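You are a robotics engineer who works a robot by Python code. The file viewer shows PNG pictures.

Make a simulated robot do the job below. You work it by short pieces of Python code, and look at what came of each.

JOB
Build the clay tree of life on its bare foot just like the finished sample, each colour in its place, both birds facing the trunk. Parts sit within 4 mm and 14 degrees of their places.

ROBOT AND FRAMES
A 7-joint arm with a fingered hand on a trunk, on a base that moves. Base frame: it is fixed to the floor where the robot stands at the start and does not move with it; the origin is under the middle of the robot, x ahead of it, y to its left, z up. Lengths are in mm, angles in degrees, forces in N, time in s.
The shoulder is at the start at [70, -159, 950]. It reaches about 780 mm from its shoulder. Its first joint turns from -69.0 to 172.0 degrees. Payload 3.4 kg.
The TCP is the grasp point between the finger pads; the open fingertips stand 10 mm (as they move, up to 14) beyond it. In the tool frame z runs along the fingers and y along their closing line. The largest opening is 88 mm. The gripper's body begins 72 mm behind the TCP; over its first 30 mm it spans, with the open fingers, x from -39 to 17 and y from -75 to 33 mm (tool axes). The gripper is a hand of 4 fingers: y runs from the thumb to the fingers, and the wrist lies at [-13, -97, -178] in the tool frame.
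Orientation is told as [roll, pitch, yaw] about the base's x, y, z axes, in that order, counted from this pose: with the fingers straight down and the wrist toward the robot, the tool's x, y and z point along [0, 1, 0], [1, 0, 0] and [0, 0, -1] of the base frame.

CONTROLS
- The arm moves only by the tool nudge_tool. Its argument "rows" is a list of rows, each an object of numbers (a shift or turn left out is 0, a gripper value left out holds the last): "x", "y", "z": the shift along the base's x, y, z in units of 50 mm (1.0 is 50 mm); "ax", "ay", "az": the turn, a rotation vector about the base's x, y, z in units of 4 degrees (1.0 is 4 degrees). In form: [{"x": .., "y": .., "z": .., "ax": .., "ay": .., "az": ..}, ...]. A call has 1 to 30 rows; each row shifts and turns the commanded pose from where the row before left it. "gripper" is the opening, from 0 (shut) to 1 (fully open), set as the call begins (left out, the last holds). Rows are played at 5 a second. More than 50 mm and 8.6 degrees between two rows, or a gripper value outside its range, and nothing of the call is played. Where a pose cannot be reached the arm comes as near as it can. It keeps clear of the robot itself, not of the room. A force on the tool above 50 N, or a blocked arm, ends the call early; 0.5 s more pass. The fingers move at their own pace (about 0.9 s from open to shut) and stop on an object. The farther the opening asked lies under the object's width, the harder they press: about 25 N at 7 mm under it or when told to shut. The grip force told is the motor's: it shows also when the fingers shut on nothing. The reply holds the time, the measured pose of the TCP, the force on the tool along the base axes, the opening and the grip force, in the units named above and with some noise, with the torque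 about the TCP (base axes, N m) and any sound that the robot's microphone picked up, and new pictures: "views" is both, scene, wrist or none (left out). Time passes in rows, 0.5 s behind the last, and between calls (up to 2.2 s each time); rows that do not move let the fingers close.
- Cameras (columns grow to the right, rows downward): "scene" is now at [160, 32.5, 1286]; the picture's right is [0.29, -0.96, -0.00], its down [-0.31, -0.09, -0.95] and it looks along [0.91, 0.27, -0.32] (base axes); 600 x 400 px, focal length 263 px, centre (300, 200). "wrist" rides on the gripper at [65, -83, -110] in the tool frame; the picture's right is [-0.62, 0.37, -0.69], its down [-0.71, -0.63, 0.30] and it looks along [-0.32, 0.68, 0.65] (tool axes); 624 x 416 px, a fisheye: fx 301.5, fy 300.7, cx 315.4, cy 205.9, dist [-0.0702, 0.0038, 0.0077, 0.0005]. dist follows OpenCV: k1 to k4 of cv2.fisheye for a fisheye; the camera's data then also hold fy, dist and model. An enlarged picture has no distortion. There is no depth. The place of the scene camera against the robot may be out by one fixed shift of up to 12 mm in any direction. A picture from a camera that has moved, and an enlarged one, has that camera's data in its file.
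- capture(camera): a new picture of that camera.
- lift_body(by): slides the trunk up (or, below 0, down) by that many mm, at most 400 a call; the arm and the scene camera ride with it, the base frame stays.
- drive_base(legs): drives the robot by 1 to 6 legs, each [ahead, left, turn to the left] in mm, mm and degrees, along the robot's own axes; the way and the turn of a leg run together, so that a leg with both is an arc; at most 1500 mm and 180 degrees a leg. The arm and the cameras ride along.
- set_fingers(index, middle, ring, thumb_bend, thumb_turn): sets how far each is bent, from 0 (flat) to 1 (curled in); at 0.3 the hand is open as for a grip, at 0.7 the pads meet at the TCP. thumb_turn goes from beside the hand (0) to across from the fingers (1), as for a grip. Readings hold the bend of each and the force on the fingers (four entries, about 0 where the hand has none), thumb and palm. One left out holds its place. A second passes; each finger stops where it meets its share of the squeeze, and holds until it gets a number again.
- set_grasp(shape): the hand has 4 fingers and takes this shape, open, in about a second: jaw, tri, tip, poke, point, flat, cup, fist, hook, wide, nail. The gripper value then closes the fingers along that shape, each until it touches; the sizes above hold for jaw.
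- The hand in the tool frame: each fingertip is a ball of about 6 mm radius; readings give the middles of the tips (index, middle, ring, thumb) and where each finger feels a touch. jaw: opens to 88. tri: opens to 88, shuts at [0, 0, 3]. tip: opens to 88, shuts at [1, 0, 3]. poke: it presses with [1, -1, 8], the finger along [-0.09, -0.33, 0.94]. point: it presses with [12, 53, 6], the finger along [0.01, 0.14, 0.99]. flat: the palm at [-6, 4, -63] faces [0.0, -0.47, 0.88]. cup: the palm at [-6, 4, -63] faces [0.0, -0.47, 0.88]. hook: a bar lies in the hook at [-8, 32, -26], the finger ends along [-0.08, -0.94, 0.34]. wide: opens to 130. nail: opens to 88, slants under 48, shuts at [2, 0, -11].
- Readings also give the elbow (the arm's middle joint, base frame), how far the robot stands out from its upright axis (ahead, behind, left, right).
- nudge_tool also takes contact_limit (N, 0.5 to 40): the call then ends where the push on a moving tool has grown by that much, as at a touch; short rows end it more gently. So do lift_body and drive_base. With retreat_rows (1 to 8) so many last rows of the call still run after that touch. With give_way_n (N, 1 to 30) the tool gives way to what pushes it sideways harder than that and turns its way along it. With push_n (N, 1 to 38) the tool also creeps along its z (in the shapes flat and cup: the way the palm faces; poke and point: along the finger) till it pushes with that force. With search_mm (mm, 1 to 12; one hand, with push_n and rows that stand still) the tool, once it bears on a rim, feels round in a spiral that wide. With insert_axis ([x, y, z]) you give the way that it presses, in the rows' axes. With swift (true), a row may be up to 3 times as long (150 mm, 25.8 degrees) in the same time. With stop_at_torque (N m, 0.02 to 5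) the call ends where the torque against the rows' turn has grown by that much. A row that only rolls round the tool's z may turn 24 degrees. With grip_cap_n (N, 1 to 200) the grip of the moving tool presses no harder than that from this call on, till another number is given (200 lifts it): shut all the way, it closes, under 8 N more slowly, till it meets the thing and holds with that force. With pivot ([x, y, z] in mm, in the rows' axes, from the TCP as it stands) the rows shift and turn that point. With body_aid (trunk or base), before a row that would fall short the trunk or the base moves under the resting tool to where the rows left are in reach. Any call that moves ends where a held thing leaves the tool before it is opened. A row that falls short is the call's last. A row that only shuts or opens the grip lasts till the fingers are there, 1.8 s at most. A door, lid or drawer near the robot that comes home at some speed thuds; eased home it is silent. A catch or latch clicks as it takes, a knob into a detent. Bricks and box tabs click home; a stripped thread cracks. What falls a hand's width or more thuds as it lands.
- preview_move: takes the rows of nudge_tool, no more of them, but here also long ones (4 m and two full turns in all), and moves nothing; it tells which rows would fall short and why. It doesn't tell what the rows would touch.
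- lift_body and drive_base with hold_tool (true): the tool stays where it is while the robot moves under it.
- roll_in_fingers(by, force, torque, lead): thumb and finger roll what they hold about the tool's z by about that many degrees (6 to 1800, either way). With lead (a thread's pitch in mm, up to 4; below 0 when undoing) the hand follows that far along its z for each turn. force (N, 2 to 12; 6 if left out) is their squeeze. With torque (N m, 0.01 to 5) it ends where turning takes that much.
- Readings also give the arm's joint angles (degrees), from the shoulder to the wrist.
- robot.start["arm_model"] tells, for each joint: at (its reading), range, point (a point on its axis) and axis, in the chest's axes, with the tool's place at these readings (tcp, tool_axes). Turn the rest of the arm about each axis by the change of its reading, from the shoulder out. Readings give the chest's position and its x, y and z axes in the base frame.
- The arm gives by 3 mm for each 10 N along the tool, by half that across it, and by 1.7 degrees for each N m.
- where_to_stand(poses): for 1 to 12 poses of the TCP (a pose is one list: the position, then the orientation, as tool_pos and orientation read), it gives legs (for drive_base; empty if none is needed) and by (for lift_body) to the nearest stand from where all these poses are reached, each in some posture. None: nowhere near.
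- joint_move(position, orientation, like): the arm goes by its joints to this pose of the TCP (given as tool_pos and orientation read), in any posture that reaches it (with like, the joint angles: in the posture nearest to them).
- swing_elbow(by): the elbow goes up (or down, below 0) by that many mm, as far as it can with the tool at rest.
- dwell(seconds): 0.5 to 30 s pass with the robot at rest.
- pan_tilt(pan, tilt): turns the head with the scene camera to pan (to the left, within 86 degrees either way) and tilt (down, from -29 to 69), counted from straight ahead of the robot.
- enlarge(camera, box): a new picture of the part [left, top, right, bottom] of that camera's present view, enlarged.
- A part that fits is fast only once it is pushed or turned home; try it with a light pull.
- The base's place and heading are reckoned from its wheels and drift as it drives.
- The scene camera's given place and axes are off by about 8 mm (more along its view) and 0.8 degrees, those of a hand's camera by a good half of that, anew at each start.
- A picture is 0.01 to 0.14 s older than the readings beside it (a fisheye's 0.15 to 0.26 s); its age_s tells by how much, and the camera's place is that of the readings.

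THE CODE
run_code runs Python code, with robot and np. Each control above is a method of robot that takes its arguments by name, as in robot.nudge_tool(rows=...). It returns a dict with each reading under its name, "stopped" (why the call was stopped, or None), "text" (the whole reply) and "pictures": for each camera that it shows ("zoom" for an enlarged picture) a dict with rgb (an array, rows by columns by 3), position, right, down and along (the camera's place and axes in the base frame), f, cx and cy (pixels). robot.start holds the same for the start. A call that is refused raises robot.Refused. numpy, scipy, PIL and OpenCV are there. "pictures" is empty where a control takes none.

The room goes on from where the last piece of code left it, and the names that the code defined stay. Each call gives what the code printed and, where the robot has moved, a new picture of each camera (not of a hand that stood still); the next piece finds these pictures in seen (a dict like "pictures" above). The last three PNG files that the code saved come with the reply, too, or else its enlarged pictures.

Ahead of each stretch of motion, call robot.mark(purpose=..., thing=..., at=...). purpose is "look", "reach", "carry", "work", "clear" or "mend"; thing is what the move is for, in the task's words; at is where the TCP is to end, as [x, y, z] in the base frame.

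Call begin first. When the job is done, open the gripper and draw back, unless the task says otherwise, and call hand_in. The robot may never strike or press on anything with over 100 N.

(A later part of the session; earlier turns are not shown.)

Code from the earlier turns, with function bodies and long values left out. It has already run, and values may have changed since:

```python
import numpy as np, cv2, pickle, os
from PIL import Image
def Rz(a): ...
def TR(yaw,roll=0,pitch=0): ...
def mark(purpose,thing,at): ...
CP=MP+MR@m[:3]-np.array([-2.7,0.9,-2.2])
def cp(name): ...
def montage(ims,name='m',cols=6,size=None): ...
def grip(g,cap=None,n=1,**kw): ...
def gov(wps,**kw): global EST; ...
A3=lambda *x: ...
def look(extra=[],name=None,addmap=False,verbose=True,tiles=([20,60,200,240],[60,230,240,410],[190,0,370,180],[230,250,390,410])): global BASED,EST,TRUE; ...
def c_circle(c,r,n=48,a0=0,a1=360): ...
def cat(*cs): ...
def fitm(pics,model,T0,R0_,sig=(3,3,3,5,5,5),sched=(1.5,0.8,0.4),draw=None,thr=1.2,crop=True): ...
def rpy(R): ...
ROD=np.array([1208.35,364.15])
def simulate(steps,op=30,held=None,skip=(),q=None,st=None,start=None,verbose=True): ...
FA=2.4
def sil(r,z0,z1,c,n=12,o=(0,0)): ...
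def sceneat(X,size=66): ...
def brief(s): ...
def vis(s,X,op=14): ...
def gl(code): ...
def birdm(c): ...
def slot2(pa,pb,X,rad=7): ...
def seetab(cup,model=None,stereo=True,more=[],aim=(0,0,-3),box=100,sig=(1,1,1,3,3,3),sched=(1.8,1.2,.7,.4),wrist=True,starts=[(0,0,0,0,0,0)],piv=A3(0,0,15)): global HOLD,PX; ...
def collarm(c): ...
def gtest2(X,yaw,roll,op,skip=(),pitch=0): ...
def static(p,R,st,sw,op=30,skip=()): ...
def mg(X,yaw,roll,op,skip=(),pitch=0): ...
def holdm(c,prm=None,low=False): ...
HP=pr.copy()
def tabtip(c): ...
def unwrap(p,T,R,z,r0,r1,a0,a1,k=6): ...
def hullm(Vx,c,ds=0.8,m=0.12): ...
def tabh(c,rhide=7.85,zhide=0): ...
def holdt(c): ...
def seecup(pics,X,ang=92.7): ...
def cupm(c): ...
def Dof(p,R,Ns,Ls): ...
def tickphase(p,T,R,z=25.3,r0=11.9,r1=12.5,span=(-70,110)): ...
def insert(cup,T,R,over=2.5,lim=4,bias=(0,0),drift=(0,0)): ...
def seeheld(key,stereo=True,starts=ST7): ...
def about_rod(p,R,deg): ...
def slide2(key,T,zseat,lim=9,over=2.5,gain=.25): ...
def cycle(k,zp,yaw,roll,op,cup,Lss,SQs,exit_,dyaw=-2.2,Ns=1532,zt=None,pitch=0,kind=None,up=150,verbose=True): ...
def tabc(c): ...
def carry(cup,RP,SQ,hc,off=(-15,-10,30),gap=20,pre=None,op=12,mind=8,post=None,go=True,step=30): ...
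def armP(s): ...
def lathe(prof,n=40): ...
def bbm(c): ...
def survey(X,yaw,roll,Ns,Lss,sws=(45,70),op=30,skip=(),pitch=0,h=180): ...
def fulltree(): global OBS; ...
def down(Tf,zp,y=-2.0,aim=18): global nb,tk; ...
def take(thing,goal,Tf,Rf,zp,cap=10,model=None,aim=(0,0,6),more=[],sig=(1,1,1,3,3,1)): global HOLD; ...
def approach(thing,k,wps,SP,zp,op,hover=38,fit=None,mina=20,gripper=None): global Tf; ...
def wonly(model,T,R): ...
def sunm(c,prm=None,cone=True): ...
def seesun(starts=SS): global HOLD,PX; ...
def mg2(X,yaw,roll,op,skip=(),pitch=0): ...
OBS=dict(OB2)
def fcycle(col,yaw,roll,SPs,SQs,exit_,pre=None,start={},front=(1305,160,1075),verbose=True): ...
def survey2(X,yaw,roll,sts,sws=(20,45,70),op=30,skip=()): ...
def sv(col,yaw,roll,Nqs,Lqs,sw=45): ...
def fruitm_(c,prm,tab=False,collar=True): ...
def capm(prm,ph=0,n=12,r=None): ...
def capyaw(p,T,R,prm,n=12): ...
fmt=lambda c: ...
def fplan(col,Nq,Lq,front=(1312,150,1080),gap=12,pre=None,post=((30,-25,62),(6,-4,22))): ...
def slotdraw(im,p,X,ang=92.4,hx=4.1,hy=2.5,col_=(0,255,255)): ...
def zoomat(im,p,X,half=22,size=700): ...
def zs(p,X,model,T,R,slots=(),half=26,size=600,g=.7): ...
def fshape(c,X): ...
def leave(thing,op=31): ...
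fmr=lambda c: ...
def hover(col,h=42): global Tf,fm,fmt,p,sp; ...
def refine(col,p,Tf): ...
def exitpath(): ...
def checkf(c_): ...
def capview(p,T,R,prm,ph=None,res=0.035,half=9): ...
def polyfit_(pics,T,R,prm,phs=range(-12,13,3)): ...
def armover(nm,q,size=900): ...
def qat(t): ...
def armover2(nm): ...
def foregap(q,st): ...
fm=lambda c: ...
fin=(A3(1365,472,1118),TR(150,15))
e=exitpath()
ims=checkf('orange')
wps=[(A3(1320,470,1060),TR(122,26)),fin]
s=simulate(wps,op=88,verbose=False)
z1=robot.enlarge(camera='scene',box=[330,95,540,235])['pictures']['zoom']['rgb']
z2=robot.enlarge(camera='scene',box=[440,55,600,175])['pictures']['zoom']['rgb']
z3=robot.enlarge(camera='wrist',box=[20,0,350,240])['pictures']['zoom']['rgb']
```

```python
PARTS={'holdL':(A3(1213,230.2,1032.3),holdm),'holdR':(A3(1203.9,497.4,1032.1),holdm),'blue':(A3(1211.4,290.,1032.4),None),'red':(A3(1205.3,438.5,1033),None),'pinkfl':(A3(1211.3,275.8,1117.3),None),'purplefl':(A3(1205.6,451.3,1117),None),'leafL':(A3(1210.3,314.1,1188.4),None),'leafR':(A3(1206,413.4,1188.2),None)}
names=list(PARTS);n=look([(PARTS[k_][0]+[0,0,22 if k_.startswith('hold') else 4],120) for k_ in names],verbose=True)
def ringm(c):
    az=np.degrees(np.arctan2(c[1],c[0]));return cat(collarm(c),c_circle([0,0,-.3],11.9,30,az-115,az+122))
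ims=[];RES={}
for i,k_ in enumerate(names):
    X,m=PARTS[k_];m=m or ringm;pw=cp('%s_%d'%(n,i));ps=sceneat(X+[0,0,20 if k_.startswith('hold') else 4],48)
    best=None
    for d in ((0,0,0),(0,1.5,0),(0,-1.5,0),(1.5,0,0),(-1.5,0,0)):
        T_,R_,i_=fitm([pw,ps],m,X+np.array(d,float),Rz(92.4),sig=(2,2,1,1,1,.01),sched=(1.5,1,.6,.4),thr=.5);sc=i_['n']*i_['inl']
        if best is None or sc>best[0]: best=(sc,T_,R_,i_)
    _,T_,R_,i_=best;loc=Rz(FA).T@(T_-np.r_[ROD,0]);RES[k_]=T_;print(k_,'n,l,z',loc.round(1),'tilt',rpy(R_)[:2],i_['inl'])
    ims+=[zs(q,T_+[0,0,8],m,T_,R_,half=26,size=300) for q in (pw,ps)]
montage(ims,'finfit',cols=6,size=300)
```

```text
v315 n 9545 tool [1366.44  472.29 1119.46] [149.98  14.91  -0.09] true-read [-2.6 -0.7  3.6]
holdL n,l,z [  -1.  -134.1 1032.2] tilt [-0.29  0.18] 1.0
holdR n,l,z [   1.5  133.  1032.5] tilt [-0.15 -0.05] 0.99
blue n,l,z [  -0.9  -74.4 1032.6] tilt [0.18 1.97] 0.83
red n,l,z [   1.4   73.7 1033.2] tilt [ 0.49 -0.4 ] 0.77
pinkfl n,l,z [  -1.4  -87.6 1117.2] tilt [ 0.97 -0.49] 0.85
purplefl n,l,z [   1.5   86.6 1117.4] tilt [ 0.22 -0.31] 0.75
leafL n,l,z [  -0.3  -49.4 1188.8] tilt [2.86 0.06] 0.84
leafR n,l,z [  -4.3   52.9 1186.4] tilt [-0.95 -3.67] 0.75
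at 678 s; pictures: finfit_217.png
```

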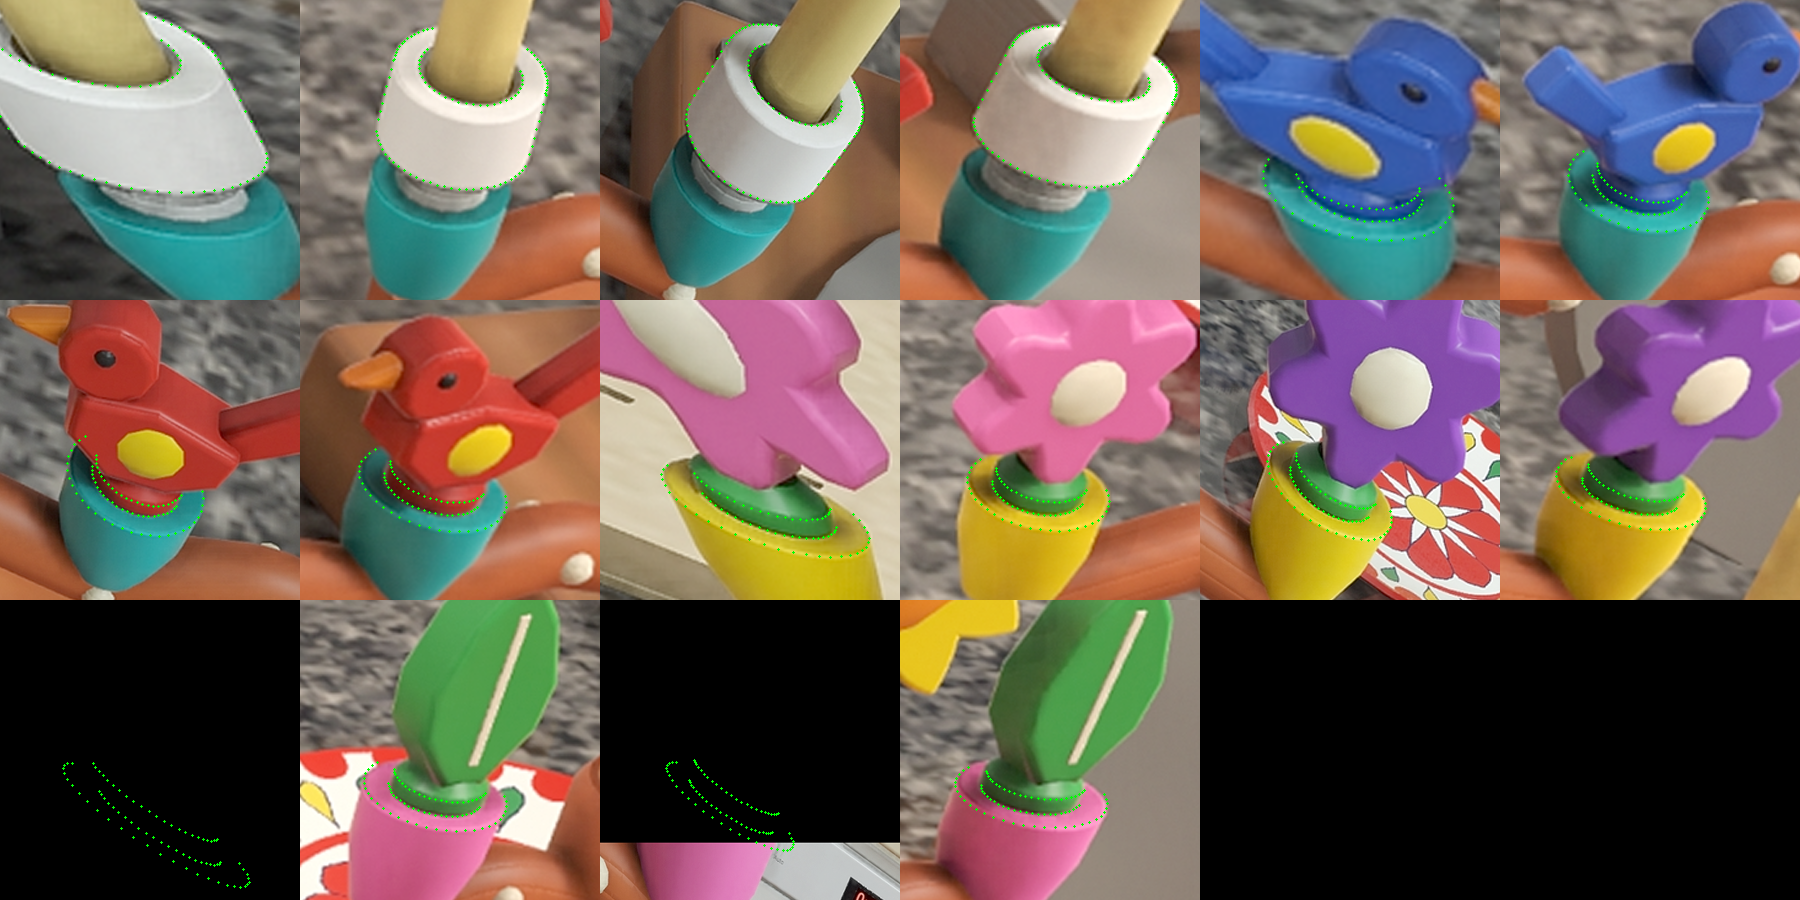

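```python
n=look([[20,0,350,240],[100,0,340,130],(A3(1213,230.2,1085),150),(A3(1203.9,497.4,1085),130)],verbose=False);ims=[]
for k_ in ('leafL','leafR'):
    X=PARTS[k_][0];ps=sceneat(X+[0,0,4],48)
    T_,R_,i_=fitm([ps],ringm,X,Rz(92.4),sig=(2,2,.02,.3,.3,.01),sched=(1.5,1,.6,.4),thr=.5);print(k_,'head only, height fixed',(Rz(FA).T@(T_-np.r_[ROD,0])).round(1),i_['inl'])
    pw=cp(n+'_0');T_,R_,i_=fitm([pw,ps],ringm,X,Rz(92.4),sig=(2,2,1,.3,.3,.01),sched=(1.5,1,.6,.4),thr=.5);print(k_,'stereo',(Rz(FA).T@(T_-np.r_[ROD,0])).round(1),i_['inl'])
    ims+=[zs(q,T_+[0,0,8],ringm,T_,R_,half=26,size=400) for q in (pw,ps)]
def candm(c): return sil(7.0,30,62,c,24)
for j,k_ in ((2,'holdL'),(3,'holdR')):
    X=RES[k_];pw=cp('%s_%d'%(n,j));ps=sceneat(X+[0,0,50],50)
    T_,R_,i_=fitm([pw,ps],candm,X,Rz(92.4),sig=(2,2,.01,4,4,.01),sched=(2.5,1.5,1,.6),thr=.5);print(k_,'candle tilt',rpy(R_)[:2],'mid',(Rz(FA).T@(T_+R_@A3(0,0,45)-np.r_[ROD,0])).round(1),'top',(Rz(FA).T@(T_+R_@A3(0,0,72)-np.r_[ROD,0])).round(1),i_['inl'])
    ims+=[zs(q,X+[0,0,48],candm,T_,R_,half=45,size=400) for q in (pw,ps)]
montage(ims,'finfit',cols=4,size=400)
```

```text
leafL head only, height fixed [  -0.8  -49.  1188.4] 0.76
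leafL stereo [  -0.2  -49.4 1188.6] 0.84
leafR head only, height fixed [  -1.5   50.3 1188.2] 0.74
leafR stereo [  -0.6   49.5 1188.5] 0.75
holdL candle tilt [0.17 0.01] mid [  -1.6 -134.  1077.2] top [  -1.5 -134.  1104.2] 0.91
holdR candle tilt [ 0.04 -0.24] mid [   1.   132.9 1077.5] top [   1.1  132.8 1104.5] 0.94
at 702 s; pictures: finfit_218.png
```

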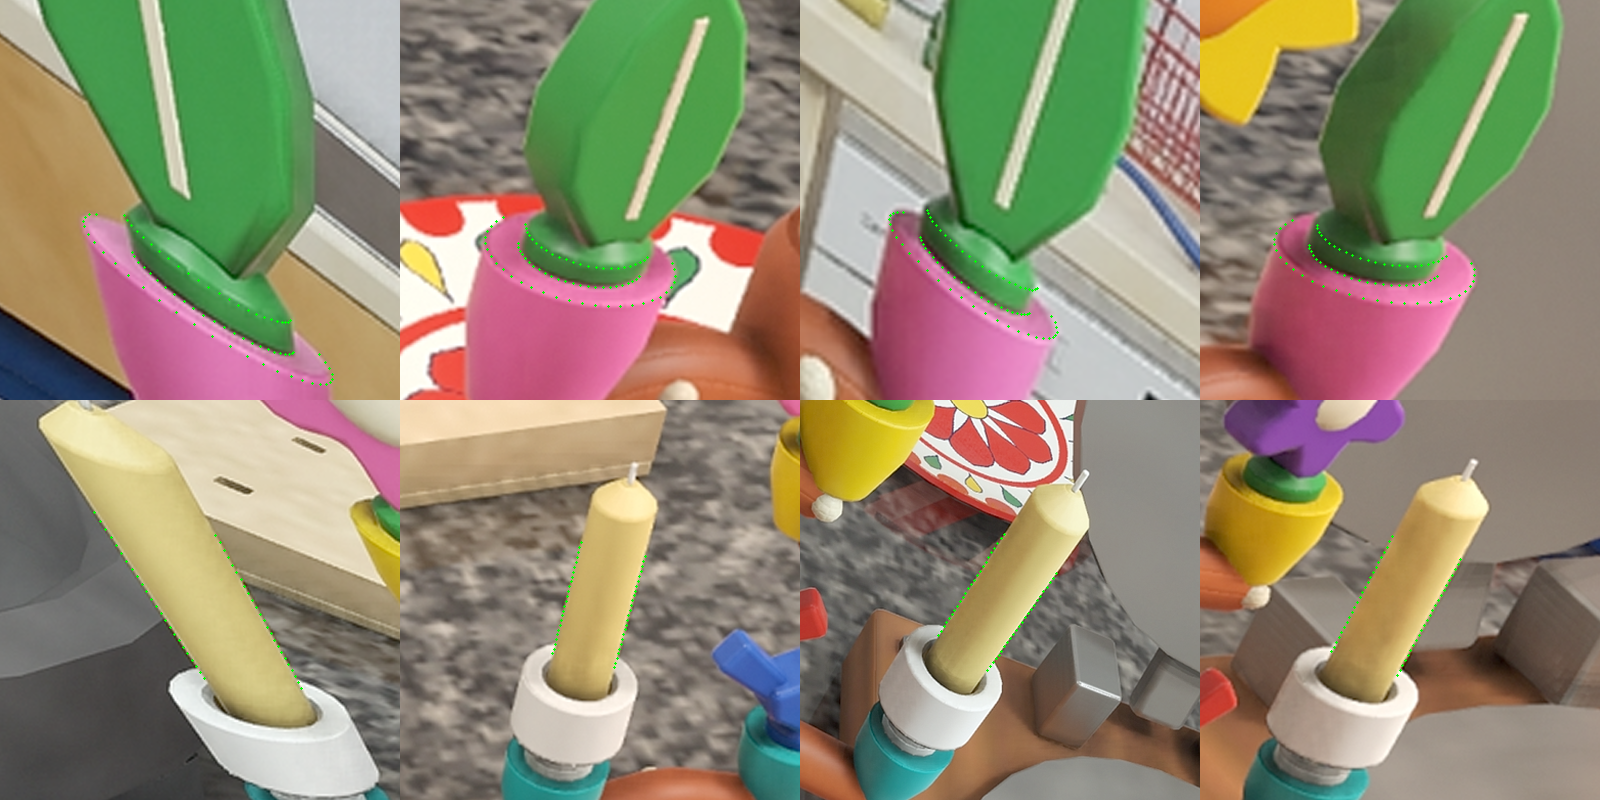

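Request:
hand_in()

```text
Handed in.
```

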